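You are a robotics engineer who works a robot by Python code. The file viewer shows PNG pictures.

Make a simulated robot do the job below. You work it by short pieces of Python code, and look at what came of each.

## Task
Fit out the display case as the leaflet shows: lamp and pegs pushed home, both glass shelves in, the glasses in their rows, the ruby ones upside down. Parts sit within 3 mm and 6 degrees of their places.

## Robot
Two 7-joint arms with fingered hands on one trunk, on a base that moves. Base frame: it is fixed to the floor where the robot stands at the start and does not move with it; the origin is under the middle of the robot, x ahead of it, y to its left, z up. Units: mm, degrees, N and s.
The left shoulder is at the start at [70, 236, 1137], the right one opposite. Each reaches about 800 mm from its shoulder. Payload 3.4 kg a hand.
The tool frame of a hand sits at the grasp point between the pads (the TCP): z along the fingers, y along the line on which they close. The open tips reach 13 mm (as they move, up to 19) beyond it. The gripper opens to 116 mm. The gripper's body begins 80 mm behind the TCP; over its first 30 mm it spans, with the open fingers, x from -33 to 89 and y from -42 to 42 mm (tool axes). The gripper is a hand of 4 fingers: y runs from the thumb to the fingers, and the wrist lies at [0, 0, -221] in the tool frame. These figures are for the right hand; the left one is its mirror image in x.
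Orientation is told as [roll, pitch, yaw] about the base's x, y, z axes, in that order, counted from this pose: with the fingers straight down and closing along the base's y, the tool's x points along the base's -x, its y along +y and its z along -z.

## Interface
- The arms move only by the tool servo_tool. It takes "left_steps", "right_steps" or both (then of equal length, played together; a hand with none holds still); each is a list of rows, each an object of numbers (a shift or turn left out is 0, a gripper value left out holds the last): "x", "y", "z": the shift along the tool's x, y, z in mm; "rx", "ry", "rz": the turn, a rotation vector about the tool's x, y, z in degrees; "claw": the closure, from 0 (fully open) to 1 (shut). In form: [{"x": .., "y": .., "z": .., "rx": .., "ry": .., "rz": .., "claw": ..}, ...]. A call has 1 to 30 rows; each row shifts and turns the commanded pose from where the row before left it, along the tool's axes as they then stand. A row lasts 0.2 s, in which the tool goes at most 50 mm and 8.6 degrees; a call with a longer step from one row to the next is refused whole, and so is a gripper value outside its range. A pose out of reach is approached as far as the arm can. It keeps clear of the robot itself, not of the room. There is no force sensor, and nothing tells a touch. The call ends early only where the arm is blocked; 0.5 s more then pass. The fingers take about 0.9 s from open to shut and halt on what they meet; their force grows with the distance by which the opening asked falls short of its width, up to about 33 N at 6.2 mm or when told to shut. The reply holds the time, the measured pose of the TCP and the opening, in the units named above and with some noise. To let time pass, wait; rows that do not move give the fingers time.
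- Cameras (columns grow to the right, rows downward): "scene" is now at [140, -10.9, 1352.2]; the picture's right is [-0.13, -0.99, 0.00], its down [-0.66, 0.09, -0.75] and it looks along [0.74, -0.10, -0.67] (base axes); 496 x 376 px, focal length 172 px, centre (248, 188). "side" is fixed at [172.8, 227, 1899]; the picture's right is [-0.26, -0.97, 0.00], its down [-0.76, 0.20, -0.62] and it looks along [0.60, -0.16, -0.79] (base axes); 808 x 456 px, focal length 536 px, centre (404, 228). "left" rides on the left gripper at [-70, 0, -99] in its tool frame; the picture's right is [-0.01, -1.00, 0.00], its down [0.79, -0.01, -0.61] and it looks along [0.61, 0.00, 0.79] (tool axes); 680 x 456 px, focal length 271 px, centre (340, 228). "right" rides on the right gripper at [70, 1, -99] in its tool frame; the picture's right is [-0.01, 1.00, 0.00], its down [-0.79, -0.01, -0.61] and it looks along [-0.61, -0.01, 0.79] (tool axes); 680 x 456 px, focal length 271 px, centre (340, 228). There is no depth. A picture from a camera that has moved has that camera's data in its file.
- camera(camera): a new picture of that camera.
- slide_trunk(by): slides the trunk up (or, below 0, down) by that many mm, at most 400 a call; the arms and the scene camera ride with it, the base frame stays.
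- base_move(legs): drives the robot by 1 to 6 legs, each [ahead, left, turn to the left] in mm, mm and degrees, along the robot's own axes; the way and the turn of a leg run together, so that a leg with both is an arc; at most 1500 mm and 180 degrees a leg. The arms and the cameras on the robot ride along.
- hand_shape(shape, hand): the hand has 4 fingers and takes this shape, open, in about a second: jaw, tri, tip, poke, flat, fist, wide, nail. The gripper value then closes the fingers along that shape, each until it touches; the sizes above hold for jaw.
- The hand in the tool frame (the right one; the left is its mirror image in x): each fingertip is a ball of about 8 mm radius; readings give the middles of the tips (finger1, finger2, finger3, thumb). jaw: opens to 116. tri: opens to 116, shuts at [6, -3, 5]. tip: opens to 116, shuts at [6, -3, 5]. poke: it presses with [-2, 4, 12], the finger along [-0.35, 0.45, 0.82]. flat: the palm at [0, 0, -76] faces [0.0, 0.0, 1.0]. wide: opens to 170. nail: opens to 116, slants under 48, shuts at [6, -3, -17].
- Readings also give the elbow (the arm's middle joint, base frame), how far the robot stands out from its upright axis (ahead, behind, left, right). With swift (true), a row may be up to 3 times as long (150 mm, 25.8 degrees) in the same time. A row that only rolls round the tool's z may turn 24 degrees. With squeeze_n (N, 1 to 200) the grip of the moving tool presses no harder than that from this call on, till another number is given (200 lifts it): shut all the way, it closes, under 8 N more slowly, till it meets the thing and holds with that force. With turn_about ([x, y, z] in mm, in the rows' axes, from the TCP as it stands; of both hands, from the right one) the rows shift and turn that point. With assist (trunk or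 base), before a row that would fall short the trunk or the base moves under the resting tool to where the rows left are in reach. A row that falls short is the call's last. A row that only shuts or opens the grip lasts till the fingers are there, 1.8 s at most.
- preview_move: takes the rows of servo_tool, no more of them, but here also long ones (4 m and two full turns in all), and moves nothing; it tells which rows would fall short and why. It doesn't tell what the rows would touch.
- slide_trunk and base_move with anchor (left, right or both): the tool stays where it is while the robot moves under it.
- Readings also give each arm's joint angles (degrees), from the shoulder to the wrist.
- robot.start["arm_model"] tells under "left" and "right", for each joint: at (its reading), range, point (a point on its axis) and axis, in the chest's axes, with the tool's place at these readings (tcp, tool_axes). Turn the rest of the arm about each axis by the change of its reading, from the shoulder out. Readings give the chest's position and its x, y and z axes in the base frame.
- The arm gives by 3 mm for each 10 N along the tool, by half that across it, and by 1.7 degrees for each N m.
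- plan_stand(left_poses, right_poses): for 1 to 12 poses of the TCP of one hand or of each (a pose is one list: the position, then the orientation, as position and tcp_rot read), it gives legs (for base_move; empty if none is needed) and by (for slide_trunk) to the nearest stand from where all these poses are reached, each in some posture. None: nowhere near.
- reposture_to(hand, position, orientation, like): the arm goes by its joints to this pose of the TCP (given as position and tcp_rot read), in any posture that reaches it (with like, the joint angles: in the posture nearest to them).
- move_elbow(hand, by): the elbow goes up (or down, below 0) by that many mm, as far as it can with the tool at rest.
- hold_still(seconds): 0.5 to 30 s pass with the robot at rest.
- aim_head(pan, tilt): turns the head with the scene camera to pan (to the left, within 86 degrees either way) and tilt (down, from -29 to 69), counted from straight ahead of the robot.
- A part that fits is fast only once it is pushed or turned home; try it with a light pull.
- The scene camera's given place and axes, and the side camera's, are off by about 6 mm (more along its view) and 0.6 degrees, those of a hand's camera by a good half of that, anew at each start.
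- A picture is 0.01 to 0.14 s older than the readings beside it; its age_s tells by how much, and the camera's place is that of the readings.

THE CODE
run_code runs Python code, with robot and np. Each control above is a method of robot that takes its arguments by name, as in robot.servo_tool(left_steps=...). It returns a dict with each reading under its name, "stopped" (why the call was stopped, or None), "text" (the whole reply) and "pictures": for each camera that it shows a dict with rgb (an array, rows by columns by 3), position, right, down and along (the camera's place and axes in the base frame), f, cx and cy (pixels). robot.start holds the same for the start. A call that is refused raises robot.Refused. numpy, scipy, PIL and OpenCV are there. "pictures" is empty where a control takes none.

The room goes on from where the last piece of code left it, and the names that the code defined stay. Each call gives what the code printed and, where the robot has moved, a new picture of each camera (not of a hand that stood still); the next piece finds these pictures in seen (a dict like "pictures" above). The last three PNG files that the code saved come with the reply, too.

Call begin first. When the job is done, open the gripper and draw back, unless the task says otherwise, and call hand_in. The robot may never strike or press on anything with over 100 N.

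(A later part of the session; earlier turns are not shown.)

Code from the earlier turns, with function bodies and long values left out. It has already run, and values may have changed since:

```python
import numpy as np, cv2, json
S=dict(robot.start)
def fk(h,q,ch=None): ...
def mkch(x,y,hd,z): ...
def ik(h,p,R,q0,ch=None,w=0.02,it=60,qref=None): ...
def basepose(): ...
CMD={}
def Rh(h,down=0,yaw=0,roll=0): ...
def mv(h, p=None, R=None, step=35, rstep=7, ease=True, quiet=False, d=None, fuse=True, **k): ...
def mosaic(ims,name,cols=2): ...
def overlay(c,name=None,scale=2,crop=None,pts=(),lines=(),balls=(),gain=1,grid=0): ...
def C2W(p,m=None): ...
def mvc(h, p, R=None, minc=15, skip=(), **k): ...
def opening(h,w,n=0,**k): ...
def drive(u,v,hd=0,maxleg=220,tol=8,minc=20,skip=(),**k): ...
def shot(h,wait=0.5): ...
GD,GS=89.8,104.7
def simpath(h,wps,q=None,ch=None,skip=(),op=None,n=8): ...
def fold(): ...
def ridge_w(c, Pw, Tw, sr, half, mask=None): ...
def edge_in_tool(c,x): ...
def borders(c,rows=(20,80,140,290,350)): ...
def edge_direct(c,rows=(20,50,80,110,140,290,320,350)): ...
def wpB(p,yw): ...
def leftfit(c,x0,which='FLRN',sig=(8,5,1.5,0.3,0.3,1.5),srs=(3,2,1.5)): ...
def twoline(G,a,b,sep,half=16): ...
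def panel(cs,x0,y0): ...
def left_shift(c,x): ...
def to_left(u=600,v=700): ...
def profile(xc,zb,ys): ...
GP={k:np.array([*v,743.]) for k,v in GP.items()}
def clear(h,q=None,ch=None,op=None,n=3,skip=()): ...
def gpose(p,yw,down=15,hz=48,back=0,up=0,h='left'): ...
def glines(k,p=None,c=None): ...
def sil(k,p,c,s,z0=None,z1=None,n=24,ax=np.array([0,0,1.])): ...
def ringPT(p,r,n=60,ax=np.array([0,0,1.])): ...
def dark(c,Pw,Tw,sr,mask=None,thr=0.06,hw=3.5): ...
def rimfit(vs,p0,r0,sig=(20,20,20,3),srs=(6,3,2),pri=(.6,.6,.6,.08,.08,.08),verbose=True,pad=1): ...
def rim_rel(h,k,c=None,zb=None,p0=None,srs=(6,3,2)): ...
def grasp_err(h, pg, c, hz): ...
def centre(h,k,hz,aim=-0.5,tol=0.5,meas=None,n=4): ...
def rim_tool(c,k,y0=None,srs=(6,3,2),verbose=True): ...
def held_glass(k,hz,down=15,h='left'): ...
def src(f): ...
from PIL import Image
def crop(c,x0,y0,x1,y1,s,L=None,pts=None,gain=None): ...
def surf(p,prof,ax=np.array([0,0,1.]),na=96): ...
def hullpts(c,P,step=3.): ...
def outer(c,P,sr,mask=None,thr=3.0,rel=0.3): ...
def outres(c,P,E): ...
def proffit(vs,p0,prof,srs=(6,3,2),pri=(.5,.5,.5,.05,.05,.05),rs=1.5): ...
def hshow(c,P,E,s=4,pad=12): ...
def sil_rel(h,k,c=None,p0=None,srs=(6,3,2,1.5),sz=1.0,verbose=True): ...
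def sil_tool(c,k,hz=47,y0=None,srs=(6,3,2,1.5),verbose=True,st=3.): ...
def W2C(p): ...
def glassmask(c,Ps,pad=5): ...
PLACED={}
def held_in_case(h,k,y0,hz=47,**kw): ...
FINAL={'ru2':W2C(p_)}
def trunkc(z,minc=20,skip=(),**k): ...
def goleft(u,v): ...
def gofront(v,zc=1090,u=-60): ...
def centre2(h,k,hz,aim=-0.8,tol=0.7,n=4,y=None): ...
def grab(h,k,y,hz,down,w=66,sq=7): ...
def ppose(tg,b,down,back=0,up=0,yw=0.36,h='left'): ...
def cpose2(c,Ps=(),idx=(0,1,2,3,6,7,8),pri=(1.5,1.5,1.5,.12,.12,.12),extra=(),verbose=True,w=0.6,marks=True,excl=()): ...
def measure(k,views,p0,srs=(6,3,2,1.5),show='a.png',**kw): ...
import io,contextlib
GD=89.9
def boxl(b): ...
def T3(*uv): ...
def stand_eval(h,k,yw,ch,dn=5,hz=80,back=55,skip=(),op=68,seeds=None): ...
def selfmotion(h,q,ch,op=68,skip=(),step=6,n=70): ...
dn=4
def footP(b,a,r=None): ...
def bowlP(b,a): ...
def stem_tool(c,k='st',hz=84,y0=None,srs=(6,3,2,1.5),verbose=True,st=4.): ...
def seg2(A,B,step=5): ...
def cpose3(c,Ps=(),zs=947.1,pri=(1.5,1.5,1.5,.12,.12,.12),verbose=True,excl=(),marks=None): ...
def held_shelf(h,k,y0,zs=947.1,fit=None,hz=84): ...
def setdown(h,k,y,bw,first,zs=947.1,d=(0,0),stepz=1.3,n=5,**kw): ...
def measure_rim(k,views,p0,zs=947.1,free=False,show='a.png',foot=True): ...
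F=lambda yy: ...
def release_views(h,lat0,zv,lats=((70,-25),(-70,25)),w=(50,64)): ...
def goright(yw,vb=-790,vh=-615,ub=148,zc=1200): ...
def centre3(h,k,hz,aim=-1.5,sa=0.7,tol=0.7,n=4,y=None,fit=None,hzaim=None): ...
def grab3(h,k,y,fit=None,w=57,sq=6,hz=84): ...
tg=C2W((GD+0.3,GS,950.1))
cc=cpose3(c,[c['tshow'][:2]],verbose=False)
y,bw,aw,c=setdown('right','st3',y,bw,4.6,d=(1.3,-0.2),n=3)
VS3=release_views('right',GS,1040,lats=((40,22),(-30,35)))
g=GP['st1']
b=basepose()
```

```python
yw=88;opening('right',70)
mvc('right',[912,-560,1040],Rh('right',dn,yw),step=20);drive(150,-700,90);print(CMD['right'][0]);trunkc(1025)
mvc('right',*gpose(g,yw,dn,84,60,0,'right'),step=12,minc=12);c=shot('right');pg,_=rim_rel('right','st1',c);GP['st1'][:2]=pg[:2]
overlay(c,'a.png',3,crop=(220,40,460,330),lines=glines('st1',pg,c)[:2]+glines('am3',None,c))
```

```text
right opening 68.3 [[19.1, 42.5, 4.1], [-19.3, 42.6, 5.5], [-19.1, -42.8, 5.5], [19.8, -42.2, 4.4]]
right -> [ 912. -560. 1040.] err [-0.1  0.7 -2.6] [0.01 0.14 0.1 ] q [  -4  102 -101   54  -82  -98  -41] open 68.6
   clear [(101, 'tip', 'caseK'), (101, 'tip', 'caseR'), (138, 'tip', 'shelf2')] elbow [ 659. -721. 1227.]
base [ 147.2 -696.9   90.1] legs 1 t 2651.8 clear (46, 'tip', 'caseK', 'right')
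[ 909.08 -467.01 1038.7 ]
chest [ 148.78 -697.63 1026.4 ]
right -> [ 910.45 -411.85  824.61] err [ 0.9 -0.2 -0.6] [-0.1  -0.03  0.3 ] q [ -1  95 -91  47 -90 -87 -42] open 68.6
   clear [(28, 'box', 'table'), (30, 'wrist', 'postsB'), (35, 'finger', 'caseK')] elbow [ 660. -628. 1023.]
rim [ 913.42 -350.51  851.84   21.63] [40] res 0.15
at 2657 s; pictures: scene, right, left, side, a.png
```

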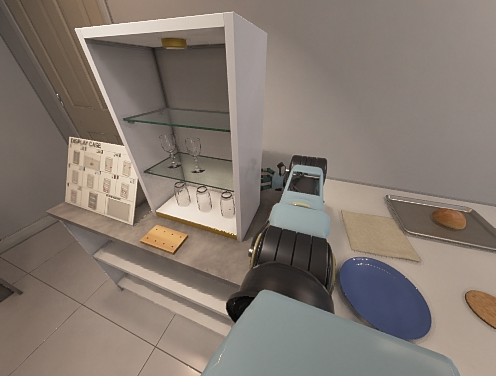

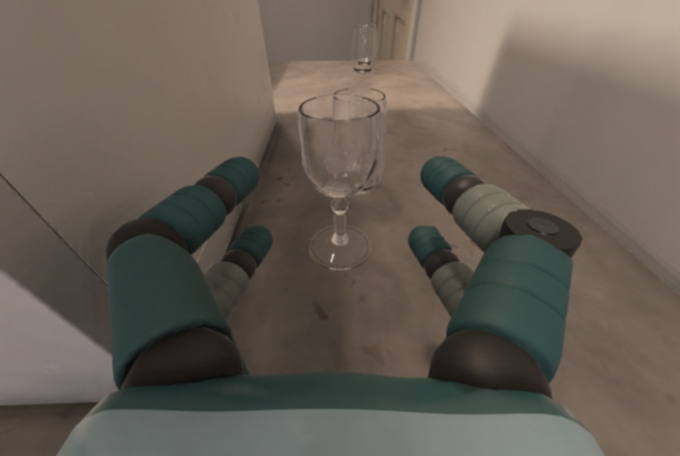

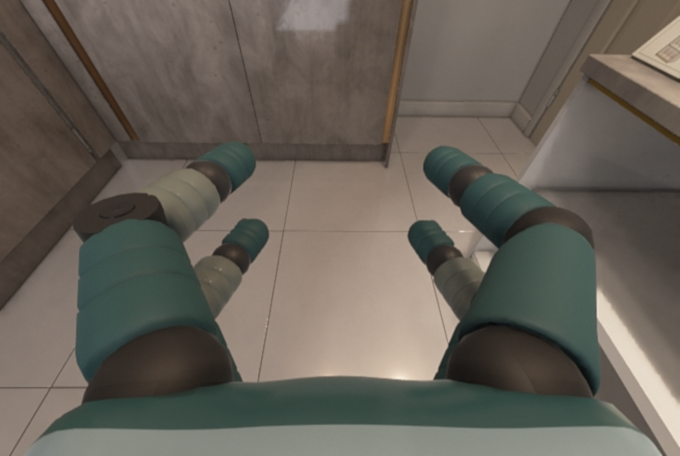

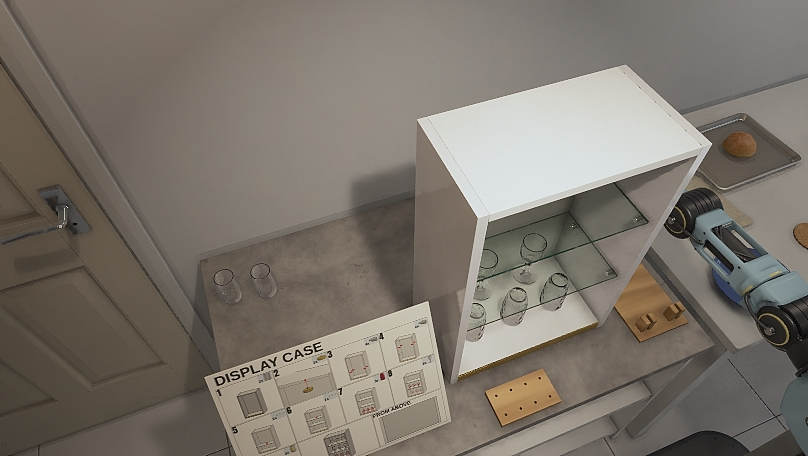

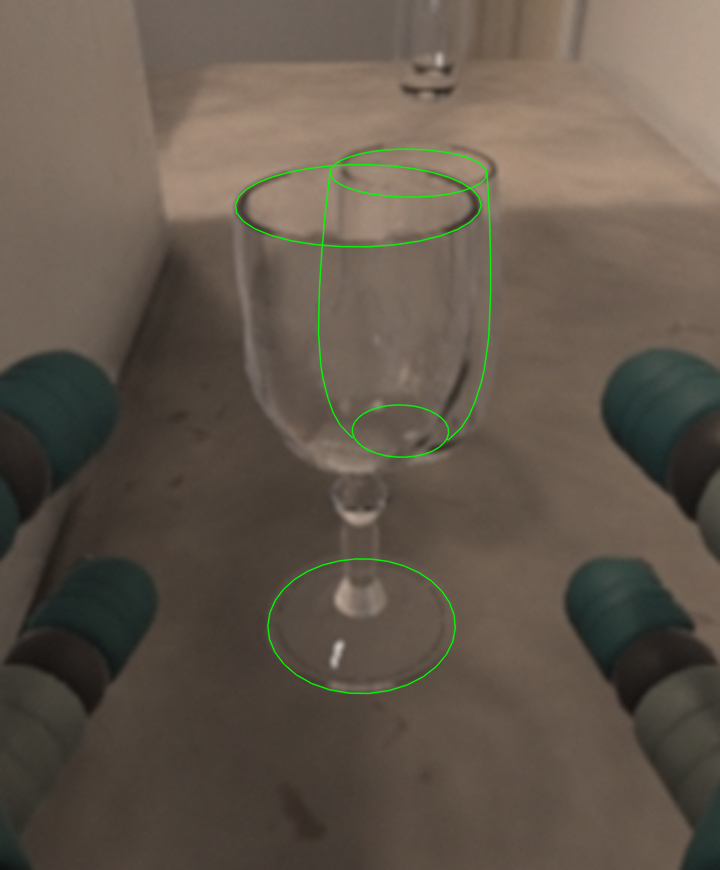

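```python
mvc('right',*gpose(g,yw,dn,84,25,0,'right'),step=10,minc=10,skip=('st1',));c=shot('right');pg,_=rim_rel('right','st1',c);GP['st1'][:2]=pg[:2]
mvc('right',*gpose(g,yw,dn,83.5,0,0,'right'),step=8,minc=10,skip=('st1',))
y,c=centre3('right','st1',84,hzaim=82.5)
Image.fromarray(crop(c['tshow'][0],240,100,440,370,3,c['rings'],gain=1.6)).save('a.png')
y=grab3('right','st1',y)
```

```text
right -> [ 912.39 -379.98  824.61] err [ 0.6  0.3 -0.7] [-0.   -0.01  0.2 ] q [  2  94 -85  45 -97 -81 -41] open 68.6
   clear [(27, 'box', 'table'), (32, 'wrist', 'postsB'), (38, 'finger', 'caseK')] elbow [ 658. -627. 1018.]
rim [ 912.77 -350.05  852.24   21.63] [47] res 0.21
right -> [ 912.62 -354.53  824.11] err [ 0.1  0.  -1.2] [-0.2  -0.01  0.1 ] q [   4   93  -80   44 -102  -76  -40] open 68.6
   clear [(27, 'box', 'table'), (32, 'wrist', 'postsB'), (37, 'finger', 'caseK')] elbow [ 654. -622. 1016.]
  mid(tool) [ 2.1  -0.27  4.13] tilt fwd 0.2 side 0.2 base: ahead -0.6 side -0.5 below 81.9 n 51 55 res 0.20
  mid(tool) [1.57 1.13 2.54] tilt fwd 0.1 side 0.2 base: ahead -2.0 side 0.9 below 82.3 n 52 60 res 0.21
right opening 56.3 [[19.0, 36.7, 5.2], [-19.6, 36.5, 4.8], [-19.4, -35.4, 4.6], [18.4, -36.3, 4.6]]
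right opening 37.9 [[18.7, 29.7, 5.3], [-18.7, 24.7, 4.9], [-19.4, -22.5, 5.9], [18.8, -28.4, 5.2]]
  mid(tool) [1.79 0.8  2.5 ] tilt fwd 0.4 side 0.1 base: ahead -2.4 side 0.6 below 82.1 n 39 54 res 0.21
  mid(tool) [1.72 0.7  2.46] tilt fwd 0.6 side 0.1 base: ahead -2.8 side 0.5 below 82.1 n 36 54 res 0.17
37.5
at 2668 s; pictures: scene, right, side, a.png
```

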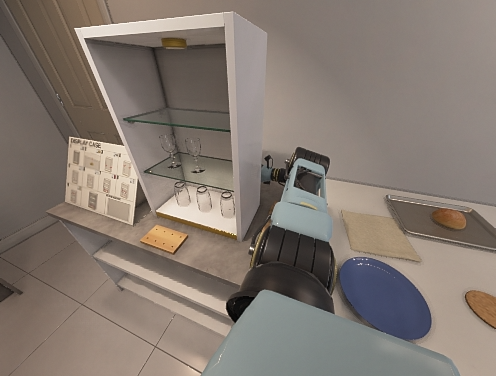

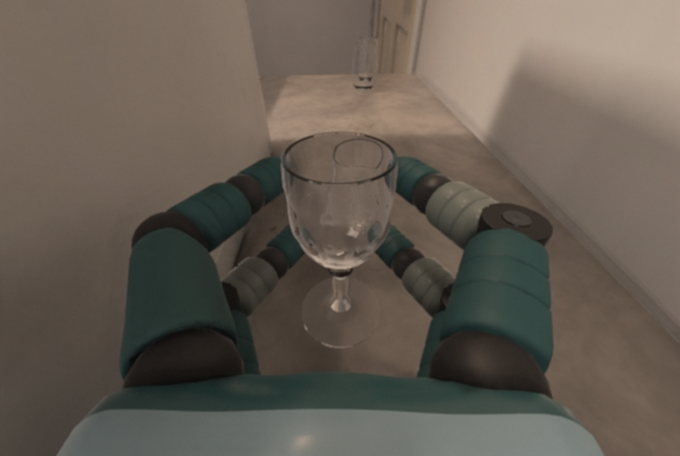

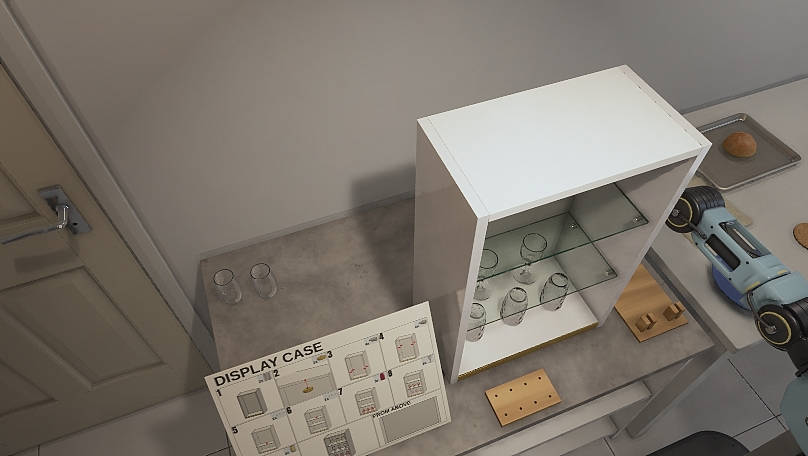

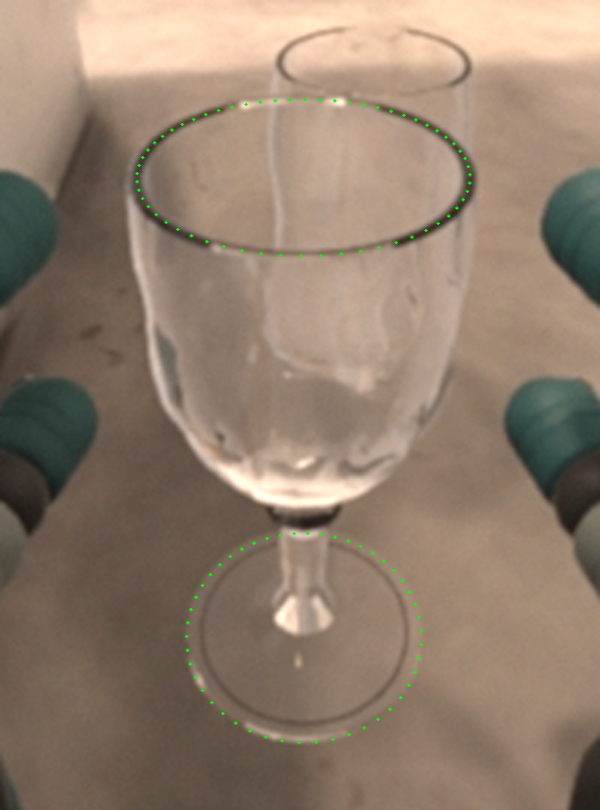

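```python
def out_right():
    mvc('right',[915,-430,870],step=15);trunkc(1190,minc=12);drive(148,-790,90)
    mvc('right',[918,-600,1010],Rh('right',dn,70),step=20);mvc('right',[925,-650,1005],Rh('right',dn,35),step=20);mvc('right',[930,-700,1000],Rh('right',dn,5),step=20);drive(-258,-790,90,maxleg=420)
out_right();trunkc(1235);tg=C2W((GD,-GS,950.1));drive(-258,tg[1]-90,90,maxleg=550)
c=shot('right');y,b_,a_=stem_tool(c,y0=y);print(CMD['right'][0])
```

```text
right -> [ 915. -430.  870.] err [ 1.5  0.6 -1.5] [-0.2  -0.04  0.  ] q [  1 103 -96  53 -89 -90 -40] open 37.5
   clear [(45, 'held', 'table'), (49, 'finger', 'caseK'), (49, 'finger', 'caseR')] elbow [ 658. -634. 1058.]
chest [ 151.27 -697.   1188.4 ]
base [ 148.1 -795.    90.5] legs 1 t 2673.9 clear (47, 'finger', 'caseK', 'right')
right -> [ 918. -600. 1010.] err [-1.4 -1.3 -1.6] [-0.09  0.03 -0.1 ] q [   2  110 -107   76  -73  -90  -53] open 37.8
   clear [(142, 'tip', 'caseK'), (142, 'tip', 'caseR'), (150, 'held', 'postsB')] elbow [ 650. -731. 1256.]
right -> [ 925. -650. 1005.] err [-0.8 -1.5 -1.3] [ 0.06  0.04 -0.  ] q [   6  121 -103  104  -43  -78  -75] open 37.8
   clear [(151, 'held', 'postsB'), (172, 'held', 'table2'), (177, 'finger', 'caseK')] elbow [ 633. -740. 1300.]
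right -> [ 930. -700. 1000.] err [-1.  -1.1  0.2] [-0.02 -0.1   0.  ] q [  9 123 -95 113  -7 -76 -94] open 37.7
   clear [(157, 'held', 'postsB'), (164, 'held', 'table2'), (174, 'wrist', 'plate')] elbow [ 628. -743. 1313.]
base [-259.1 -786.5   89.9] legs 1 t 2682.3 clear (128, 'held', 'postsB', 'right')
chest [-257.17 -786.34 1234.4 ]
base [-258.5 -459.    90.4] legs 1 t 2685.6 clear (46, 'held', 'caseR', 'right')
  mid(tool) [1.97 0.35 2.86] tilt fwd -0.5 side -0.3 base: ahead -0.8 side 0.8 below 81.9 n 33 54 res 0.26
[ 519.37 -355.68 1047.6 ]
at 2686 s; pictures: scene, right, left, side
```

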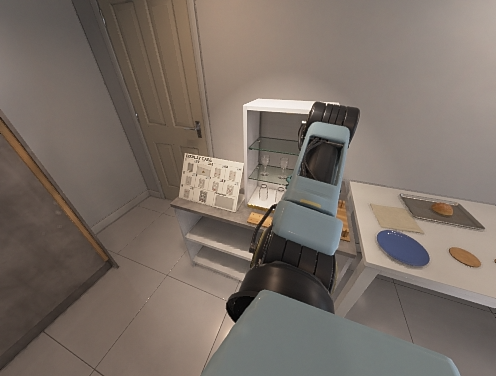

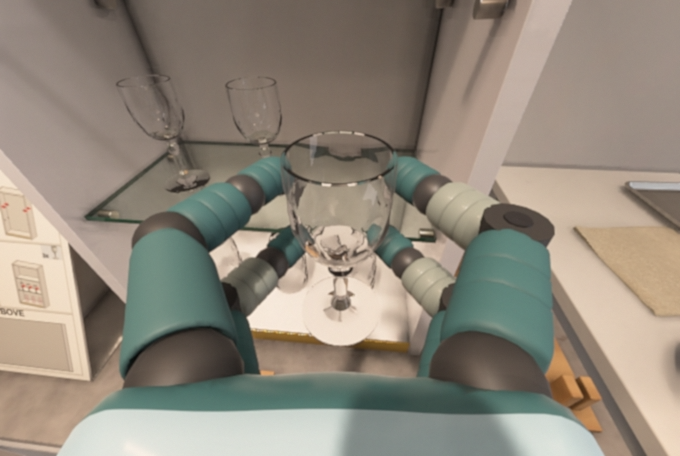

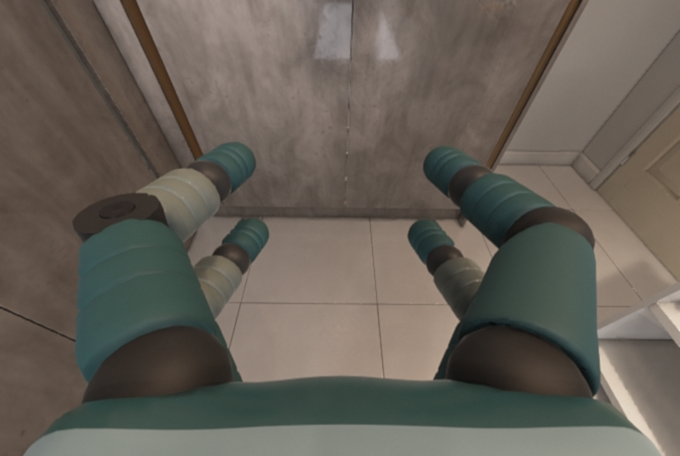

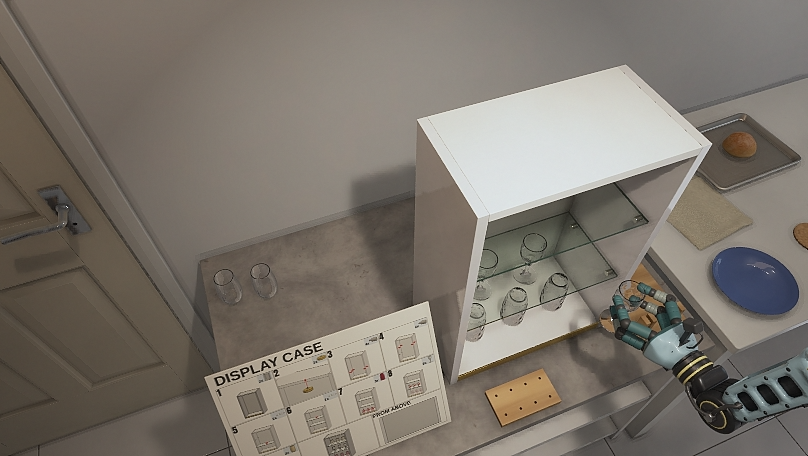

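```python
d2=4.0
mvc('right',*ppose(tg,b_,d2,140,12,h='right'),step=15);y,bw,aw,c=held_shelf('right','st1',y)
mvc('right',*ppose(tg,b_,d2,70,8,h='right'),step=15,skip=('shelf1',));y,bw,aw,c=held_shelf('right','st1',y)
mvc('right',*ppose(tg,b_,d2,0,5,h='right'),step=10,skip=('shelf1',),minc=4);y,bw,aw,c=held_shelf('right','st1',y)
cc=cpose3(c,[c['tshow'][:2]],verbose=False);print('st2 seen at',W2C(rim_rel('right','st2',cc,p0=PLACED['st2'])[0]).round(2))
Image.fromarray(crop(c['tshow'][0],240,100,440,370,3,c['rings'],pts=c['EF'][:,:2],gain=1.3)).save('a.png')
```

```text
right -> [ 545.13 -364.5  1044.33] err [-0.6 -3.2 -0.4] [ 0.28  0.19 -0.17] q [ 10 121 -93 107  -1 -72 -97] open 37.7
   clear [(40, 'held', 'shelf1'), (55, 'tip', 'caseR'), (63, 'held', 'shelf2')] elbow [ 224. -401. 1352.]
  mid(tool) [2.14 0.51 2.33] tilt fwd 0.1 side 0.1 base: ahead -2.2 side 0.4 below 81.7 n 30 53 res 0.13
  cam shift(W) [0.12 1.89 0.49] rot [ 0.06  0.14 -0.04] edges [(25, 0.3), (16, 0.1), (26, -0.3), (17, -0.1)] ridges [(12, -0.2), (27, -0.0), (9, 0.0), (17, -0.0), (4, -0.6)]
  base in case [ -52.39 -106.01  962.26] | by readings [ -52.68 -107.43  961.67] | by CMD [ -51.01 -104.85  962.31] tilt [ 0.1 -0.1] mid in case [ -52.2  -106.09]
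right -> [ 615.13 -364.06 1040.33] err [-0.3 -2.2 -0.6] [ 0.28  0.19 -0.17] q [  9 114 -93  88   0 -60 -96] open 37.7
   clear [(22, 'finger', 'caseR'), (35, 'held', 'pegRF1'), (53, 'tip', 'pegRF2')] elbow [ 235. -396. 1315.]
  mid(tool) [2.21 0.5  2.19] tilt fwd -0.0 side 0.2 base: ahead -2.1 side 0.3 below 81.6 n 34 51 res 0.20
  cam shift(W) [ 0.91 -0.43 -0.48] rot [0.01 0.13 0.01] edges [(12, 0.1), (13, -0.1)] ridges [(12, -0.2), (24, 0.1), (7, -0.0), (6, -0.1), (4, -0.2)]
  base in case [  19.14 -107.08  957.71] | by readings [  18.22 -106.24  958.18] | by CMD [  19.05 -104.7   958.39] tilt [ 0.  -0.2] mid in case [  19.15 -107.39]
right -> [ 685.13 -363.62 1037.33] err [-1.4 -2.9  0.6] [ 0.29  0.29 -0.37] q [  8 104 -93  64   0 -46 -95] open 37.7
   clear [(3, 'cam', 'shelf2'), (20, 'finger', 'caseR'), (40, 'finger', 'st2')] elbow [ 244. -389. 1270.]
  mid(tool) [2.16 0.43 2.46] tilt fwd -0.0 side 0.2 base: ahead -1.9 side 0.1 below 81.7 n 46 61 res 0.19
  cam shift(W) [ 1.5   0.68 -0.11] rot [0.01 0.   0.  ] edges [] ridges [(3, -0.5), (19, 0.0), (3, 0.1), None, (5, 0.1)]
  base in case [  88.95 -106.7   955.88] | by readings [  87.43 -107.37  955.97] | by CMD [  89.43 -104.56  955.32] tilt [-0.1 -0.2] mid in case [  88.84 -106.99]
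rim [ 687.46 -260.01 1061.03   21.63] [54] res 0.39
st2 seen at [ 89.38  -0.46 950.04]
at 2693 s; pictures: scene, right, side, a.png
```

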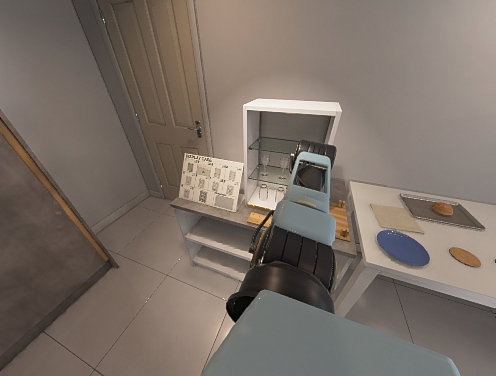

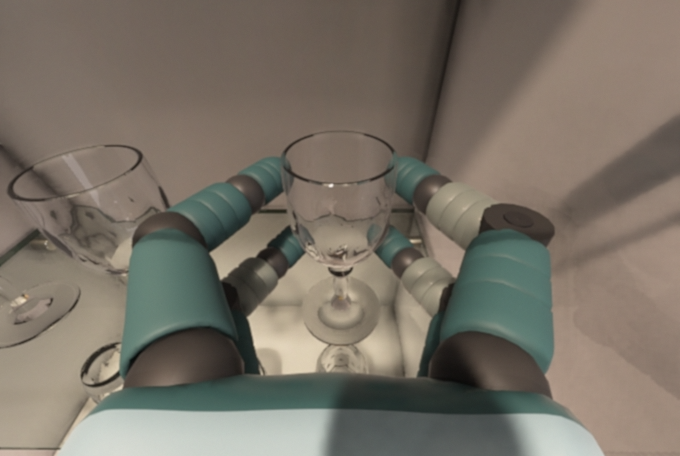

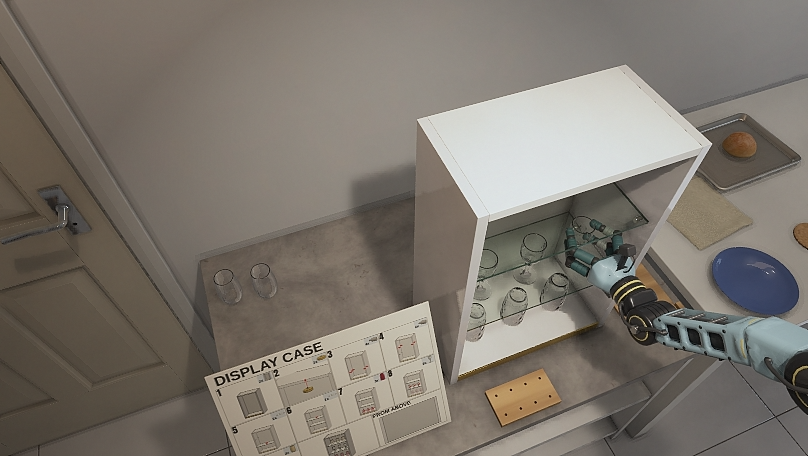

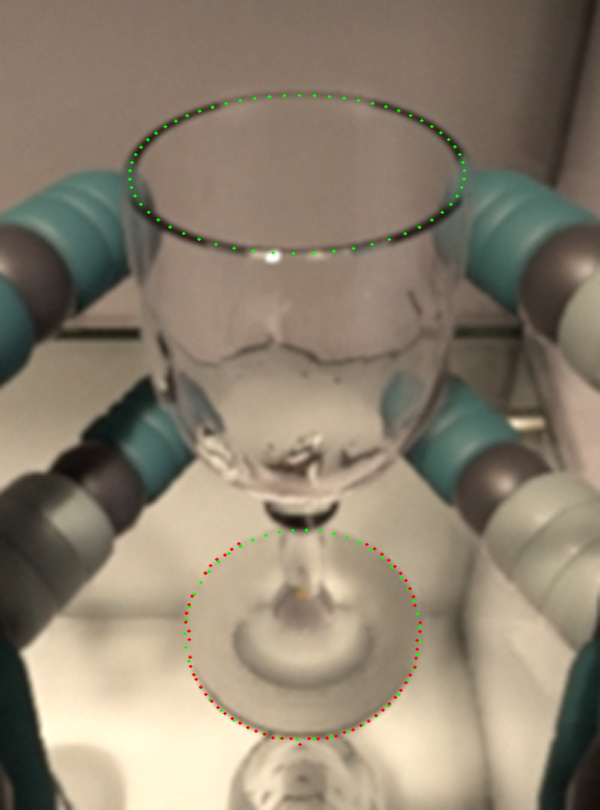

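```python
mv('right',d=[1.0,1.6,-2.5],step=2,quiet=True);y,bw,aw,c=held_shelf('right','st1',y)
cc=cpose3(c,[c['tshow'][:2]],verbose=False);print('st2 seen at',W2C(rim_rel('right','st2',cc,p0=PLACED['st2'])[0]).round(2))
```

```text
mid(tool) [2.17 0.43 2.44] tilt fwd -0.1 side 0.2 base: ahead -1.7 side 0.1 below 81.7 n 46 58 res 0.19
  cam shift(W) [ 1.35  0.47 -0.37] rot [0.01 0.   0.02] edges [] ridges [(2, -0.8), (19, -0.0), (2, 0.2), None, (4, 0.2)]
  base in case [  90.44 -104.53  952.99] | by readings [  89.06 -104.99  953.35] | by CMD [  90.43 -102.94  952.83] tilt [-0.  -0.2] mid in case [  90.38 -104.89]
rim [ 687.79 -260.05 1060.76   21.63] [56] res 0.39
st2 seen at [ 89.71  -0.5  949.77]
at 2695 s; pictures: scene, side
```

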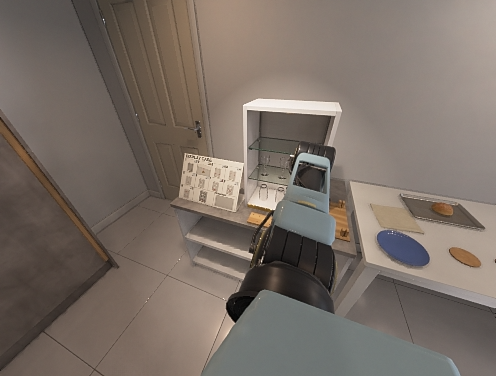

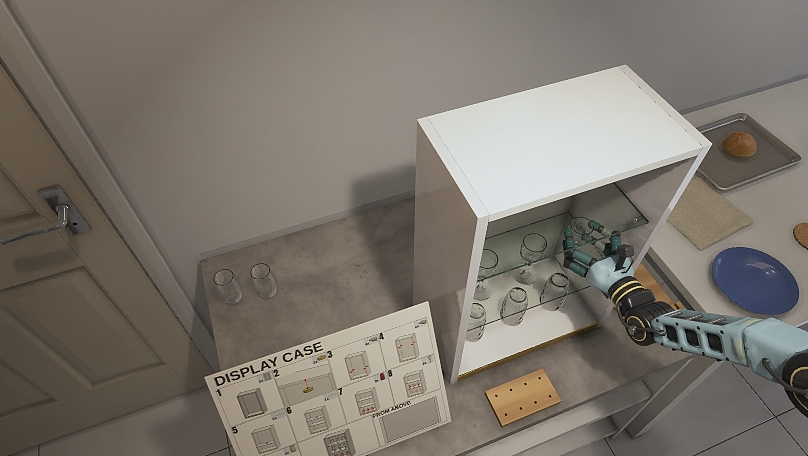

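```python
y,bw,aw,c=setdown('right','st1',y,bw,3.2,d=(-0.3,-0.4),n=2,stepz=0.9)
GP['st1']=tg.copy();VS1=release_views('right',-GS,1040,lats=((-40,-20),(20,-30),(0,0)))
p_,pf=measure_rim('st1',VS1,tg,show='b.png');mosaic(VS1[-2:],'a.png')
```

```text
mid(tool) [2.23 0.68 2.47] tilt fwd 0.4 side 0.5 base: ahead -2.5 side 0.0 below 81.6 n 47 60 res 0.19
  cam shift(W) [ 0.24  0.37 -0.18] rot [-0.   -0.    0.01] edges [] ridges [(1, -0.5), (18, -0.0), (3, 0.0), None, (5, 0.1)]
  base in case [  88.63 -104.5   950.77] | by readings [  88.39 -104.89  950.94] | by CMD [  89.39 -103.26  949.69] tilt [ 0.4 -0.5] mid in case [  89.2 -105.2]
  >> z 950.77 lag 0.97
right opening 50.6 [[19.6, 33.6, 4.4], [-18.9, 32.7, 4.0], [-18.1, -33.2, 4.8], [19.2, -32.9, 4.0]]
right opening 62.8 [[19.8, 39.7, 4.3], [-19.0, 39.2, 4.0], [-18.9, -39.8, 4.7], [18.3, -39.5, 4.5]]
  cam shift(W) [ 0.27  0.34 -0.09] rot [-0. -0. -0.] edges [] ridges [(1, -0.4), (17, 0.0), (5, -0.0), None, (1, 0.0)]
  cam shift(W) [0.29 0.05 0.16] rot [ 0.02  0.   -0.  ] edges [(5, -0.2), (11, 0.0)] ridges [(20, -0.2), (25, 0.3), (9, 0.1), None, (8, 0.1)]
  cam shift(W) [0.27 1.17 0.03] rot [-0.05  0.1   0.02] edges [(15, 0.4), (12, 0.2), (11, -0.4), (14, -0.2)] ridges [(10, -0.6), (26, -0.1), (22, -0.0), (13, -0.0), (14, -0.1)]
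  cam shift(W) [ 0.5  -1.54  0.06] rot [ 0.05  0.01 -0.  ] edges [(20, -0.0), (21, 0.1)] ridges [None, (11, -0.1), (16, 0.0), (18, -0.0), (9, -0.1)]
  cam shift(W) [ 0.94 -0.76 -1.43] rot [ 0.17 -0.05 -0.07] edges [(25, -0.1), (27, 0.1)] ridges [(17, 0.3), (10, -0.1), (9, 0.2), (30, -0.1), None]
  cam shift(W) [ 0.05  1.13 -0.17] rot [ 0.06  0.   -0.  ] edges [(21, -0.0), (21, 0.3), (22, 0.0), (24, -0.1)] ridges [(13, -0.6), (11, -0.3), (21, -0.0), None, None]
   view 0 [  90.33 -104.94] 59 res 0.54
   view 1 [  89.52 -105.28] 57 res 0.30
   view 2 [  89.95 -104.92] 45 res 0.17
   view 3 [  89.48 -105.17] 31 res 0.15
   view 4 [  87.67 -102.85] 29 res 0.12
   view 5 [  89.08 -104.16] 36 res 0.18
st1 rim fixed [  89.97 -104.98 1061.08] res 0.32
st1 rim free [  90.7  -105.02 1060.79] H 110.69 r 21.86 res 0.33
  foot [  89.76 -104.72  950.96] r 25.82 [54, 21, 34, 29, 24, 11] res 0.43
at 2711 s; pictures: scene, right, side, a.png
```

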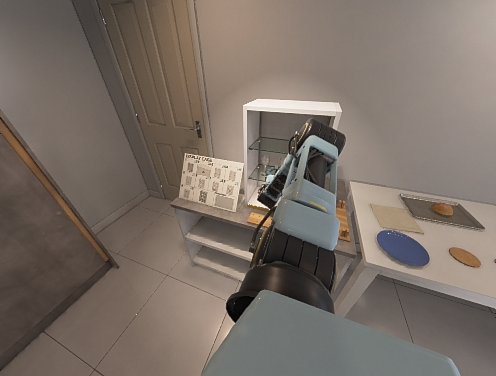

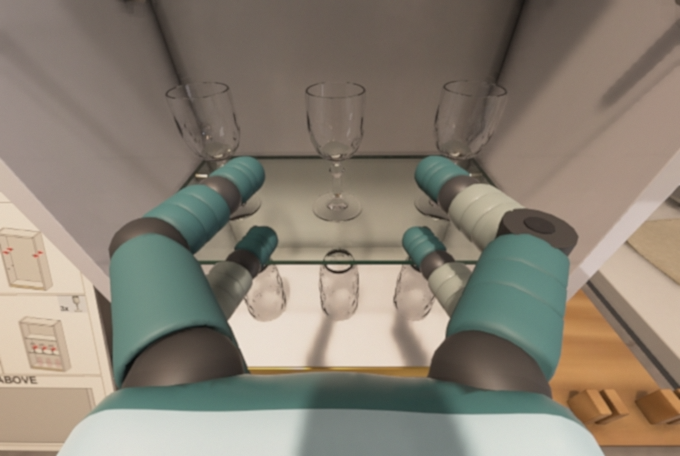

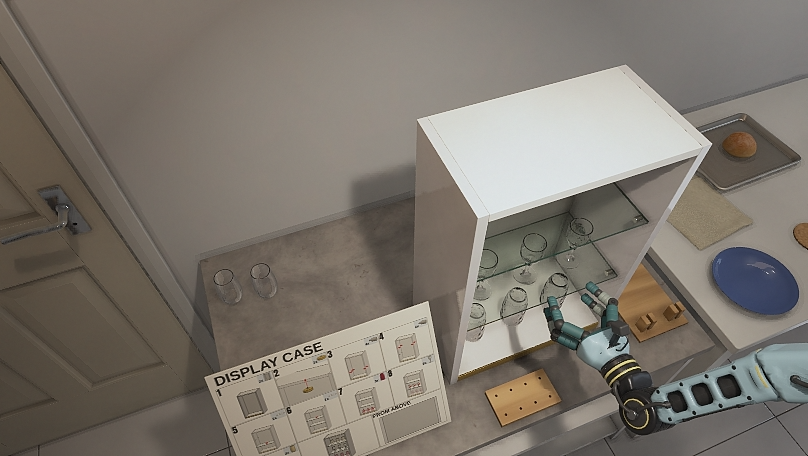

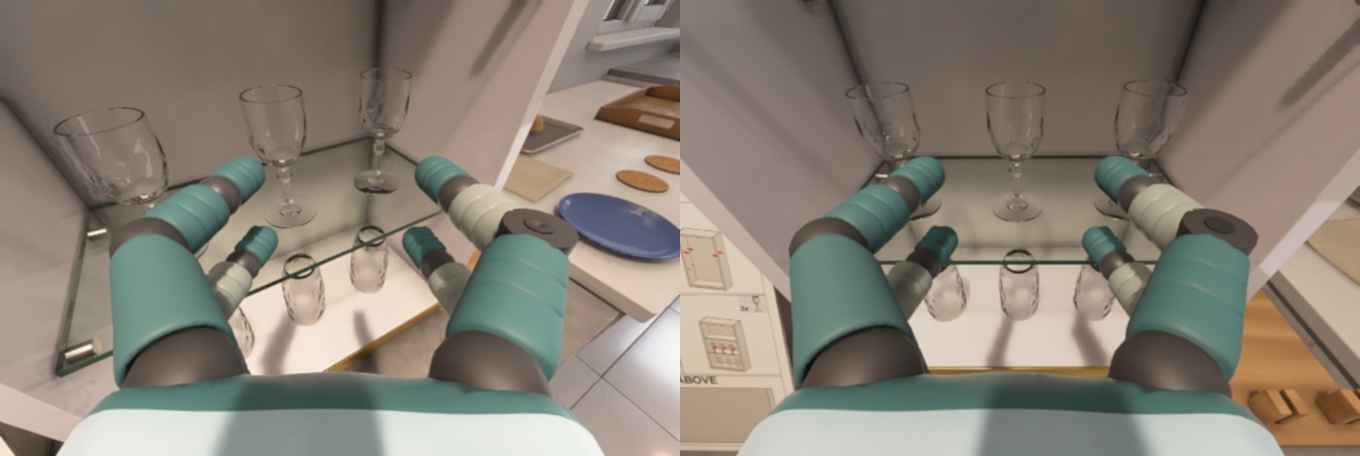

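```python
PLACED['st1']=C2W((90.0,-104.9,950.1));GP['st1']=PLACED['st1'].copy();FINAL['st1']=W2C(GP['st1'])
with contextlib.redirect_stdout(io.StringIO()) as f_:
    measure_rim('st2',VS1[2:]+VS3[2:],PLACED['st2'],show=None);measure_rim('st3',VS1[4:]+VS3[1:],PLACED['st3'],show=None)
print('\n'.join(l for l in f_.getvalue().splitlines() if 'cam shift' not in l))
GP['am3']=np.array([933,-254,741.]);g=GP['am3'];out=[]
for bu in(155,170):
  for bv in(-760,-720,-680,-640):
    for zc in(900,950,1000):
        for yw in(78,82,86,90):
            ch=mkch(bu,bv,90,zc);p,R=gpose(g,yw,12,46,0,0,'right');D=np.linalg.norm(p-221*R[:,2]-(ch[1]@[67.9,-236.6,0]+ch[0]))
            if D>566:continue
            q,e=ik('right',p,R,[4,93,-80,44,-102,-76,-40],ch)
            if e>0.5:continue
            for qq in selfmotion('right',q,ch,step=12,n=14):
                out.append((clear('right',qq,ch,70,n=1,skip=('am3','table'))[0],round(D),bu,bv,zc,yw,qq.round().tolist()))
out.sort(key=lambda o:-o[0][0]);[print(o) for o in out[:10]]
```

```text
view 0 [88.68  0.29] 46 res 0.18
   view 1 [88.85 -0.24] 48 res 0.25
   view 2 [86.53  1.05] 44 res 0.20
   view 3 [88.73  0.85] 46 res 0.19
   view 4 [87.06  1.52] 43 res 0.18
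   view 5 [88.01  0.69] 47 res 0.22
   view 6 [89.83  0.81] 48 res 0.17
st2 rim fixed [  88.95    0.54 1060.95] res 0.39
st2 rim free [  89.19    0.58 1060.86] H 110.76 r 21.63 res 0.38
  foot [ 89.53   0.6  949.38] r 25.46 [8, 10, 17, 31, 9, 9, 31] res 0.51
   view 0 [ 87.43 104.6 ] 49 res 0.38
   view 1 [ 90.18 105.95] 36 res 0.18
   view 2 [ 89.24 105.89] 58 res 0.32
   view 3 [ 86.81 105.7 ] 47 res 0.22
   view 4 [ 88.47 105.15] 36 res 0.12
   view 5 [ 90.45 105.73] 25 res 0.17
st3 rim fixed [  89.64  105.72 1060.8 ] res 0.44
st3 rim free [  90.21  105.86 1060.58] H 110.48 r 21.76 res 0.39
  foot [ 89.11 105.64 951.04] r 26.01 [0, 8, 22, 26, 32, 20] res 0.52
((25, 'fore', 'caseK'), 559, 170, -720, 900, 90, [-15.0, 98.0, -27.0, 42.0, -143.0, -54.0, -16.0])
((25, 'fore', 'postsB'), 548, 170, -680, 900, 90, [52.0, 100.0, -82.0, 50.0, -156.0, -52.0, -13.0])
((25, 'fore', 'caseK'), 548, 170, -680, 900, 90, [42.0, 100.0, -76.0, 50.0, -152.0, -53.0, -15.0])
((24, 'fore', 'postsB'), 559, 170, -720, 900, 90, [-6.0, 96.0, -30.0, 42.0, -150.0, -53.0, -14.0])
((24, 'fore', 'postsB'), 548, 170, -680, 900, 90, [61.0, 100.0, -88.0, 50.0, -161.0, -52.0, -12.0])
((24, 'fore', 'caseK'), 548, 170, -680, 900, 90, [33.0, 101.0, -71.0, 50.0, -147.0, -54.0, -17.0])
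((24, 'fore', 'caseK'), 556, 170, -680, 950, 90, [102.0, 96.0, -130.0, 44.0, -160.0, -54.0, -17.0])
((24, 'fore', 'caseK'), 556, 170, -680, 950, 90, [93.0, 96.0, -124.0, 44.0, -156.0, -54.0, -18.0])
((24, 'fore', 'caseK'), 539, 170, -640, 900, 90, [68.0, 106.0, -96.0, 55.0, -161.0, -54.0, -13.0])
((23, 'fore', 'caseK'), 545, 170, -720, 900, 86, [12.0, 100.0, -50.0, 51.0, -143.0, -45.0, -18.0])
at 2711 s; pictures: none, as the robot has not moved
```

```python
PLACED['st2']=C2W((89.2,0.5,950.1));PLACED['st3']=C2W((90.0,105.7,950.1))
for k in('st2','st3'):GP[k]=PLACED[k].copy();FINAL[k]=W2C(GP[k])
for bu,bv,zc,yw,d_,hz in[(168,-700,950,86,12,46),(168,-700,920,88,12,46),(168,-670,950,88,12,46),(168,-700,970,85,8,55),(168,-720,930,86,8,55),(168,-690,940,89,8,55)]:
    ch=mkch(bu,bv,90,zc);p,R=gpose(g,yw,d_,hz,0,0,'right');D=np.linalg.norm(p-221*R[:,2]-(ch[1]@[67.9,-236.6,0]+ch[0]));q,e=ik('right',p,R,[4,100,-80,50,-102,-76,-40],ch);print(bu,bv,zc,yw,d_,'D',round(D),'e',round(e,1),'natural',q.round(),clear('right',q,ch,70,n=1,skip=('am3','table')))
    if e<0.5:
        for qq in selfmotion('right',q,ch,step=10,n=12)[::3]: print('     ',qq.round(),fk('right',qq,ch)[2][3].round(),clear('right',qq,ch,70,n=2,skip=('am3','table','caseR')))
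```

```text
168 -700 950 86 12 D 549 e 0.0 natural [   3.   97.  -51.   49. -131.  -50.  -27.] [(16, 'fore', 'caseK')]
      [-63. 118. -43.  49. -72. -73. -32.] [ 656. -525.  982.] [(-12, 'fore', 'caseK'), (17, 'fore', 'pegRB1')]
      [-46. 110. -36.  49. -93. -64. -34.] [ 668. -561.  986.] [(2, 'fore', 'caseK'), (36, 'fore', 'pegRB1')]
      [ -27.  102.  -36.   49. -113.  -56.  -31.] [ 675. -592.  977.] [(10, 'fore', 'caseK'), (37, 'fore', 'postsB')]
      [  -5.   98.  -46.   49. -128.  -51.  -28.] [ 678. -611.  965.] [(15, 'fore', 'caseK'), (33, 'fore', 'postsB')]
      [  18.   96.  -62.   49. -137.  -49.  -25.] [ 679. -620.  956.] [(18, 'fore', 'caseK'), (31, 'fore', 'postsB')]
      [  41.   95.  -80.   49. -143.  -48.  -23.] [ 680. -625.  950.] [(19, 'fore', 'caseK'), (29, 'fore', 'postsB')]
      [  64.   95.  -99.   49. -148.  -47.  -21.] [ 680. -630.  944.] [(20, 'fore', 'caseK'), (28, 'fore', 'postsB')]
      [  87.   96. -117.   49. -155.  -46.  -19.] [ 679. -634.  937.] [(21, 'fore', 'caseK'), (26, 'fore', 'postsB')]
168 -700 920 88 12 D 551 e 0.0 natural [  -0.  100.  -48.   48. -133.  -53.  -23.] [(19, 'fore', 'caseK')]
      [-63. 121. -51.  48. -67. -78. -28.] [ 651. -516.  960.] [(-15, 'fore', 'caseK'), (6, 'elbow', 'shelf1')]
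      [-47. 114. -43.  48. -89. -69. -30.] [ 663. -550.  969.] [(-1, 'fore', 'caseK'), (33, 'fore', 'pegRB1')]
      [ -29.  107.  -40.   48. -110.  -60.  -28.] [ 672. -583.  964.] [(11, 'fore', 'caseK'), (35, 'fore', 'postsB')]
      [  -8.  101.  -45.   48. -128.  -54.  -24.] [ 677. -607.  951.] [(18, 'fore', 'caseK'), (31, 'fore', 'postsB')]
      [  15.   98.  -57.   48. -141.  -51.  -20.] [ 679. -621.  938.] [(21, 'fore', 'caseK'), (28, 'fore', 'postsB')]
      [  39.   97.  -73.   48. -150.  -50.  -17.] [ 679. -628.  929.] [(23, 'fore', 'caseK'), (26, 'fore', 'postsB')]
      [  62.   96.  -90.   48. -158.  -48.  -14.] [ 680. -633.  920.] [(24, 'fore', 'caseK'), (24, 'fore', 'postsB')]
168 -670 950 88 12 D 549 e 0.0 natural [   3.  100.  -60.   49. -124.  -58.  -29.] [(14, 'fore', 'caseK')]
      [  97.  100. -123.   49. -162.  -50.  -17.] [ 678. -624.  932.] [(22, 'fore', 'caseK'), (26, 'fore', 'postsB')]
      [  73.   98. -108.   49. -151.  -51.  -21.] [ 679. -617.  945.] [(20, 'fore', 'caseK'), (30, 'fore', 'postsB')]
      [  50.   98.  -92.   49. -142.  -53.  -24.] [ 679. -609.  955.] [(19, 'fore', 'caseK'), (33, 'fore', 'postsB')]
      [  27.   98.  -75.   49. -134.  -55.  -27.] [ 679. -601.  963.] [(17, 'fore', 'caseK'), (35, 'fore', 'postsB')]
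      [   3.  100.  -60.   49. -124.  -58.  -29.] [ 678. -589.  972.] [(14, 'fore', 'caseK'), (37, 'fore', 'postsB')]
      [ -20.  103.  -48.   49. -111.  -62.  -32.] [ 676. -570.  981.] [(8, 'fore', 'caseK'), (40, 'fore', 'postsB')]
      [-42. 109. -44.  49. -93. -69. -34.] [ 670. -541.  987.] [(-5, 'fore', 'caseK'), (26, 'fore', 'pegRB1')]
      [-60. 115. -47.  49. -73. -78. -33.] [ 661. -507.  982.] [(-19, 'fore', 'caseK'), (3, 'elbow', 'shelf1')]
168 -700 970 85 8 D 551 e 0.0 natural [   7.   93.  -54.   48. -127.  -52.  -33.] [(16, 'fore', 'caseK')]
      [-61. 111. -32.  48. -79. -69. -37.] [ 665. -545.  990.] [(-2, 'fore', 'caseK'), (29, 'fore', 'pegRB1')]
      [ -45.  103.  -26.   48. -100.  -61.  -37.] [ 674. -580.  986.] [(7, 'fore', 'caseK'), (34, 'fore', 'postsB')]
      [ -24.   96.  -32.   48. -117.  -55.  -35.] [ 678. -603.  974.] [(14, 'fore', 'caseK'), (30, 'fore', 'postsB')]
      [  -1.   94.  -48.   48. -125.  -52.  -33.] [ 679. -613.  967.] [(16, 'fore', 'caseK'), (29, 'fore', 'postsB')]
      [  22.   93.  -67.   48. -129.  -51.  -32.] [ 679. -617.  963.] [(17, 'fore', 'caseK'), (27, 'fore', 'postsB')]
      [  44.   93.  -87.   48. -132.  -50.  -31.] [ 679. -620.  960.] [(18, 'fore', 'caseK'), (27, 'fore', 'postsB')]
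      [  66.   93. -107.   48. -135.  -49.  -30.] [ 679. -623.  957.] [(18, 'fore', 'caseK'), (26, 'fore', 'postsB')]
      [  89.   93. -126.   48. -139.  -49.  -29.] [ 679. -626.  953.] [(19, 'fore', 'caseK'), (25, 'fore', 'postsB')]
168 -720 930 86 8 D 552 e 0.0 natural [   3.   95.  -44.   48. -135.  -49.  -25.] [(22, 'fore', 'caseK')]
      [-64. 120. -43.  47. -67. -74. -31.] [ 652. -536.  965.] [(-6, 'fore', 'caseK'), (26, 'elbow', 'shelf1')]
      [-49. 112. -34.  47. -88. -65. -33.] [ 664. -571.  969.] [(5, 'fore', 'caseK'), (30, 'fore', 'postsB')]
      [ -33.  104.  -30.   47. -110.  -56.  -31.] [ 674. -603.  960.] [(14, 'fore', 'caseK'), (27, 'fore', 'postsB')]
      [ -12.   98.  -34.   47. -128.  -51.  -28.] [ 678. -625.  945.] [(20, 'fore', 'caseK'), (23, 'fore', 'postsB')]
      [  11.   95.  -49.   47. -138.  -48.  -24.] [ 679. -634.  935.] [(21, 'fore', 'postsB'), (23, 'fore', 'caseK')]
      [  34.   94.  -68.   47. -144.  -47.  -23.] [ 679. -638.  929.] [(19, 'fore', 'postsB'), (24, 'fore', 'caseK')]
      [  56.   93.  -87.   47. -148.  -46.  -21.] [ 679. -641.  924.] [(18, 'fore', 'postsB'), (25, 'fore', 'caseK')]
      [  79.   94. -106.   47. -152.  -46.  -20.] [ 679. -644.  920.] [(17, 'fore', 'postsB'), (25, 'fore', 'caseK')]
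168 -690 940 89 8 D 556 e 0.0 natural [   5.   96.  -53.   45. -130.  -58.  -27.] [(21, 'fore', 'caseK')]
      [-63. 114. -41.  45. -73. -78. -31.] [ 662. -527.  965.] [(-9, 'fore', 'caseK'), (18, 'elbow', 'shelf1')]
      [-46. 107. -35.  45. -95. -69. -32.] [ 671. -560.  967.] [(5, 'fore', 'caseK'), (33, 'fore', 'postsB')]
      [ -26.  100.  -36.   45. -114.  -62.  -30.] [ 677. -587.  959.] [(16, 'fore', 'caseK'), (30, 'fore', 'postsB')]
      [  -3.   97.  -47.   45. -128.  -58.  -27.] [ 679. -602.  949.] [(20, 'fore', 'caseK'), (28, 'fore', 'postsB')]
      [  20.   95.  -64.   45. -135.  -56.  -25.] [ 679. -610.  942.] [(22, 'fore', 'caseK'), (26, 'fore', 'postsB')]
      [  43.   94.  -83.   45. -141.  -55.  -24.] [ 679. -614.  937.] [(23, 'fore', 'caseK'), (25, 'fore', 'postsB')]
      [  66.   94. -101.   45. -145.  -54.  -22.] [ 679. -618.  932.] [(24, 'fore', 'caseK'), (24, 'fore', 'postsB')]
      [  89.   95. -120.   45. -151.  -53.  -20.] [ 679. -622.  926.] [(22, 'fore', 'postsB'), (25, 'fore', 'caseK')]
at 2711 s; pictures: none, as the robot has not moved
```

```python
dn=10;yw=87
mvc('right',C2W((-70,-60,1040)),Rh('right',4,3),step=25)
goright(70,vh=-600,ub=150);opening('right',78)
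mvc('right',[925,-560,1130],Rh('right',dn,yw),step=20);drive(166,-712,90,tol=5);print(CMD['right'][0]);trunkc(938)
print(S['right_joint angles'],clear('right'),clear('left'))
simpath('right',[gpose(g,yw,dn,50,130,45,'right'),gpose(g,yw,dn,50,65,0,'right'),gpose(g,yw,dn,50,0,0,'right')],skip=('am3','table'))
```

```text
right -> [ 528.45 -320.55 1040.  ] err [ 0.9 -1.3 -0.8] [-0.01 -0.    0.  ] q [  10  120  -87  110    0  -76 -102] open 63.1
   clear [(90, 'tip', 'caseR'), (92, 'tip', 'shelf2'), (97, 'tip', 'shelf1')] elbow [ 226. -398. 1344.]
right -> [ 516.4 -369.4 1044.7] err [ 0.6 -3.8  0.6] [ 0.03 -0.1   0.2 ] q [  7 122 -96 113  -8 -77 -91] open 63.1
   clear [(69, 'tip', 'caseR'), (97, 'tip', 'shelf2'), (105, 'tip', 'pegRF2')] elbow [ 221. -400. 1359.]
base [-259.1 -792.1   90. ] legs 1 t 2715.8 clear (61, 'tip', 'caseR', 'right')
chest [-257.26 -787.14 1200.6 ]
right -> [ 505.9 -600.   995. ] err [ 0.2 -0.1  1. ] [-0.04  0.17 -0.11] q [  -3  105 -105   73  -70  -92  -55] open 63.1
   clear [(150, 'tip', 'caseR'), (166, 'wrist', 'plate'), (167, 'box', 'postsF')] elbow [ 247. -722. 1244.]
base [ 148.3 -785.1   90. ] legs 2 t 2724.8 clear (117, 'tip', 'caseK', 'right')
right opening 75.8 [[18.9, 47.6, 4.2], [-18.8, 45.2, 4.5], [-19.4, -46.6, 5.7], [18.7, -46.9, 4.1]]
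right -> [ 925. -560. 1130.] err [ 1.2  0.1 -0.9] [0.1  0.01 0.2 ] q [  -7  115 -103   58  -84  -97  -32] open 75.9
   clear [(105, 'tip', 'caseK'), (105, 'tip', 'caseR'), (128, 'tip', 'shelf2')] elbow [ 644. -710. 1296.]
base [ 163.7 -708.9   90. ] legs 1 t 2729.6 clear (76, 'tip', 'caseK', 'right')
[ 943.9  -486.48 1129.1 ]
chest [ 168.2 -710.1  940.9]
[-6.5, 115.1, -103.1, 57.7, -84.1, -96.8, -31.7] [(77, 'tip', 'caseK'), (77, 'tip', 'caseR'), (78, 'finger', 'postsB')] [(409, 'finger', 'table'), (434, 'finger', 'block'), (452, 'upper', 'table2')]
[ 926. -388.  837.] e 0.0 q [-13. 118. -81.  66. -89. -81. -38.] elbow [ 659. -612. 1041.] (47, 'finger', 'caseK')
[ 929. -323.  792.] e 0.0 q [-20. 109. -61.  57. -97. -69. -38.] elbow [ 671. -606.  997.] (36, 'fore', 'postsB')
[ 933. -258.  792.] e 0.0 q [ -33.  102.  -30.   46. -113.  -57.  -30.] elbow [ 675. -596.  963.] (14, 'fore', 'caseK')
at 2734 s; pictures: scene, right, left, side
```

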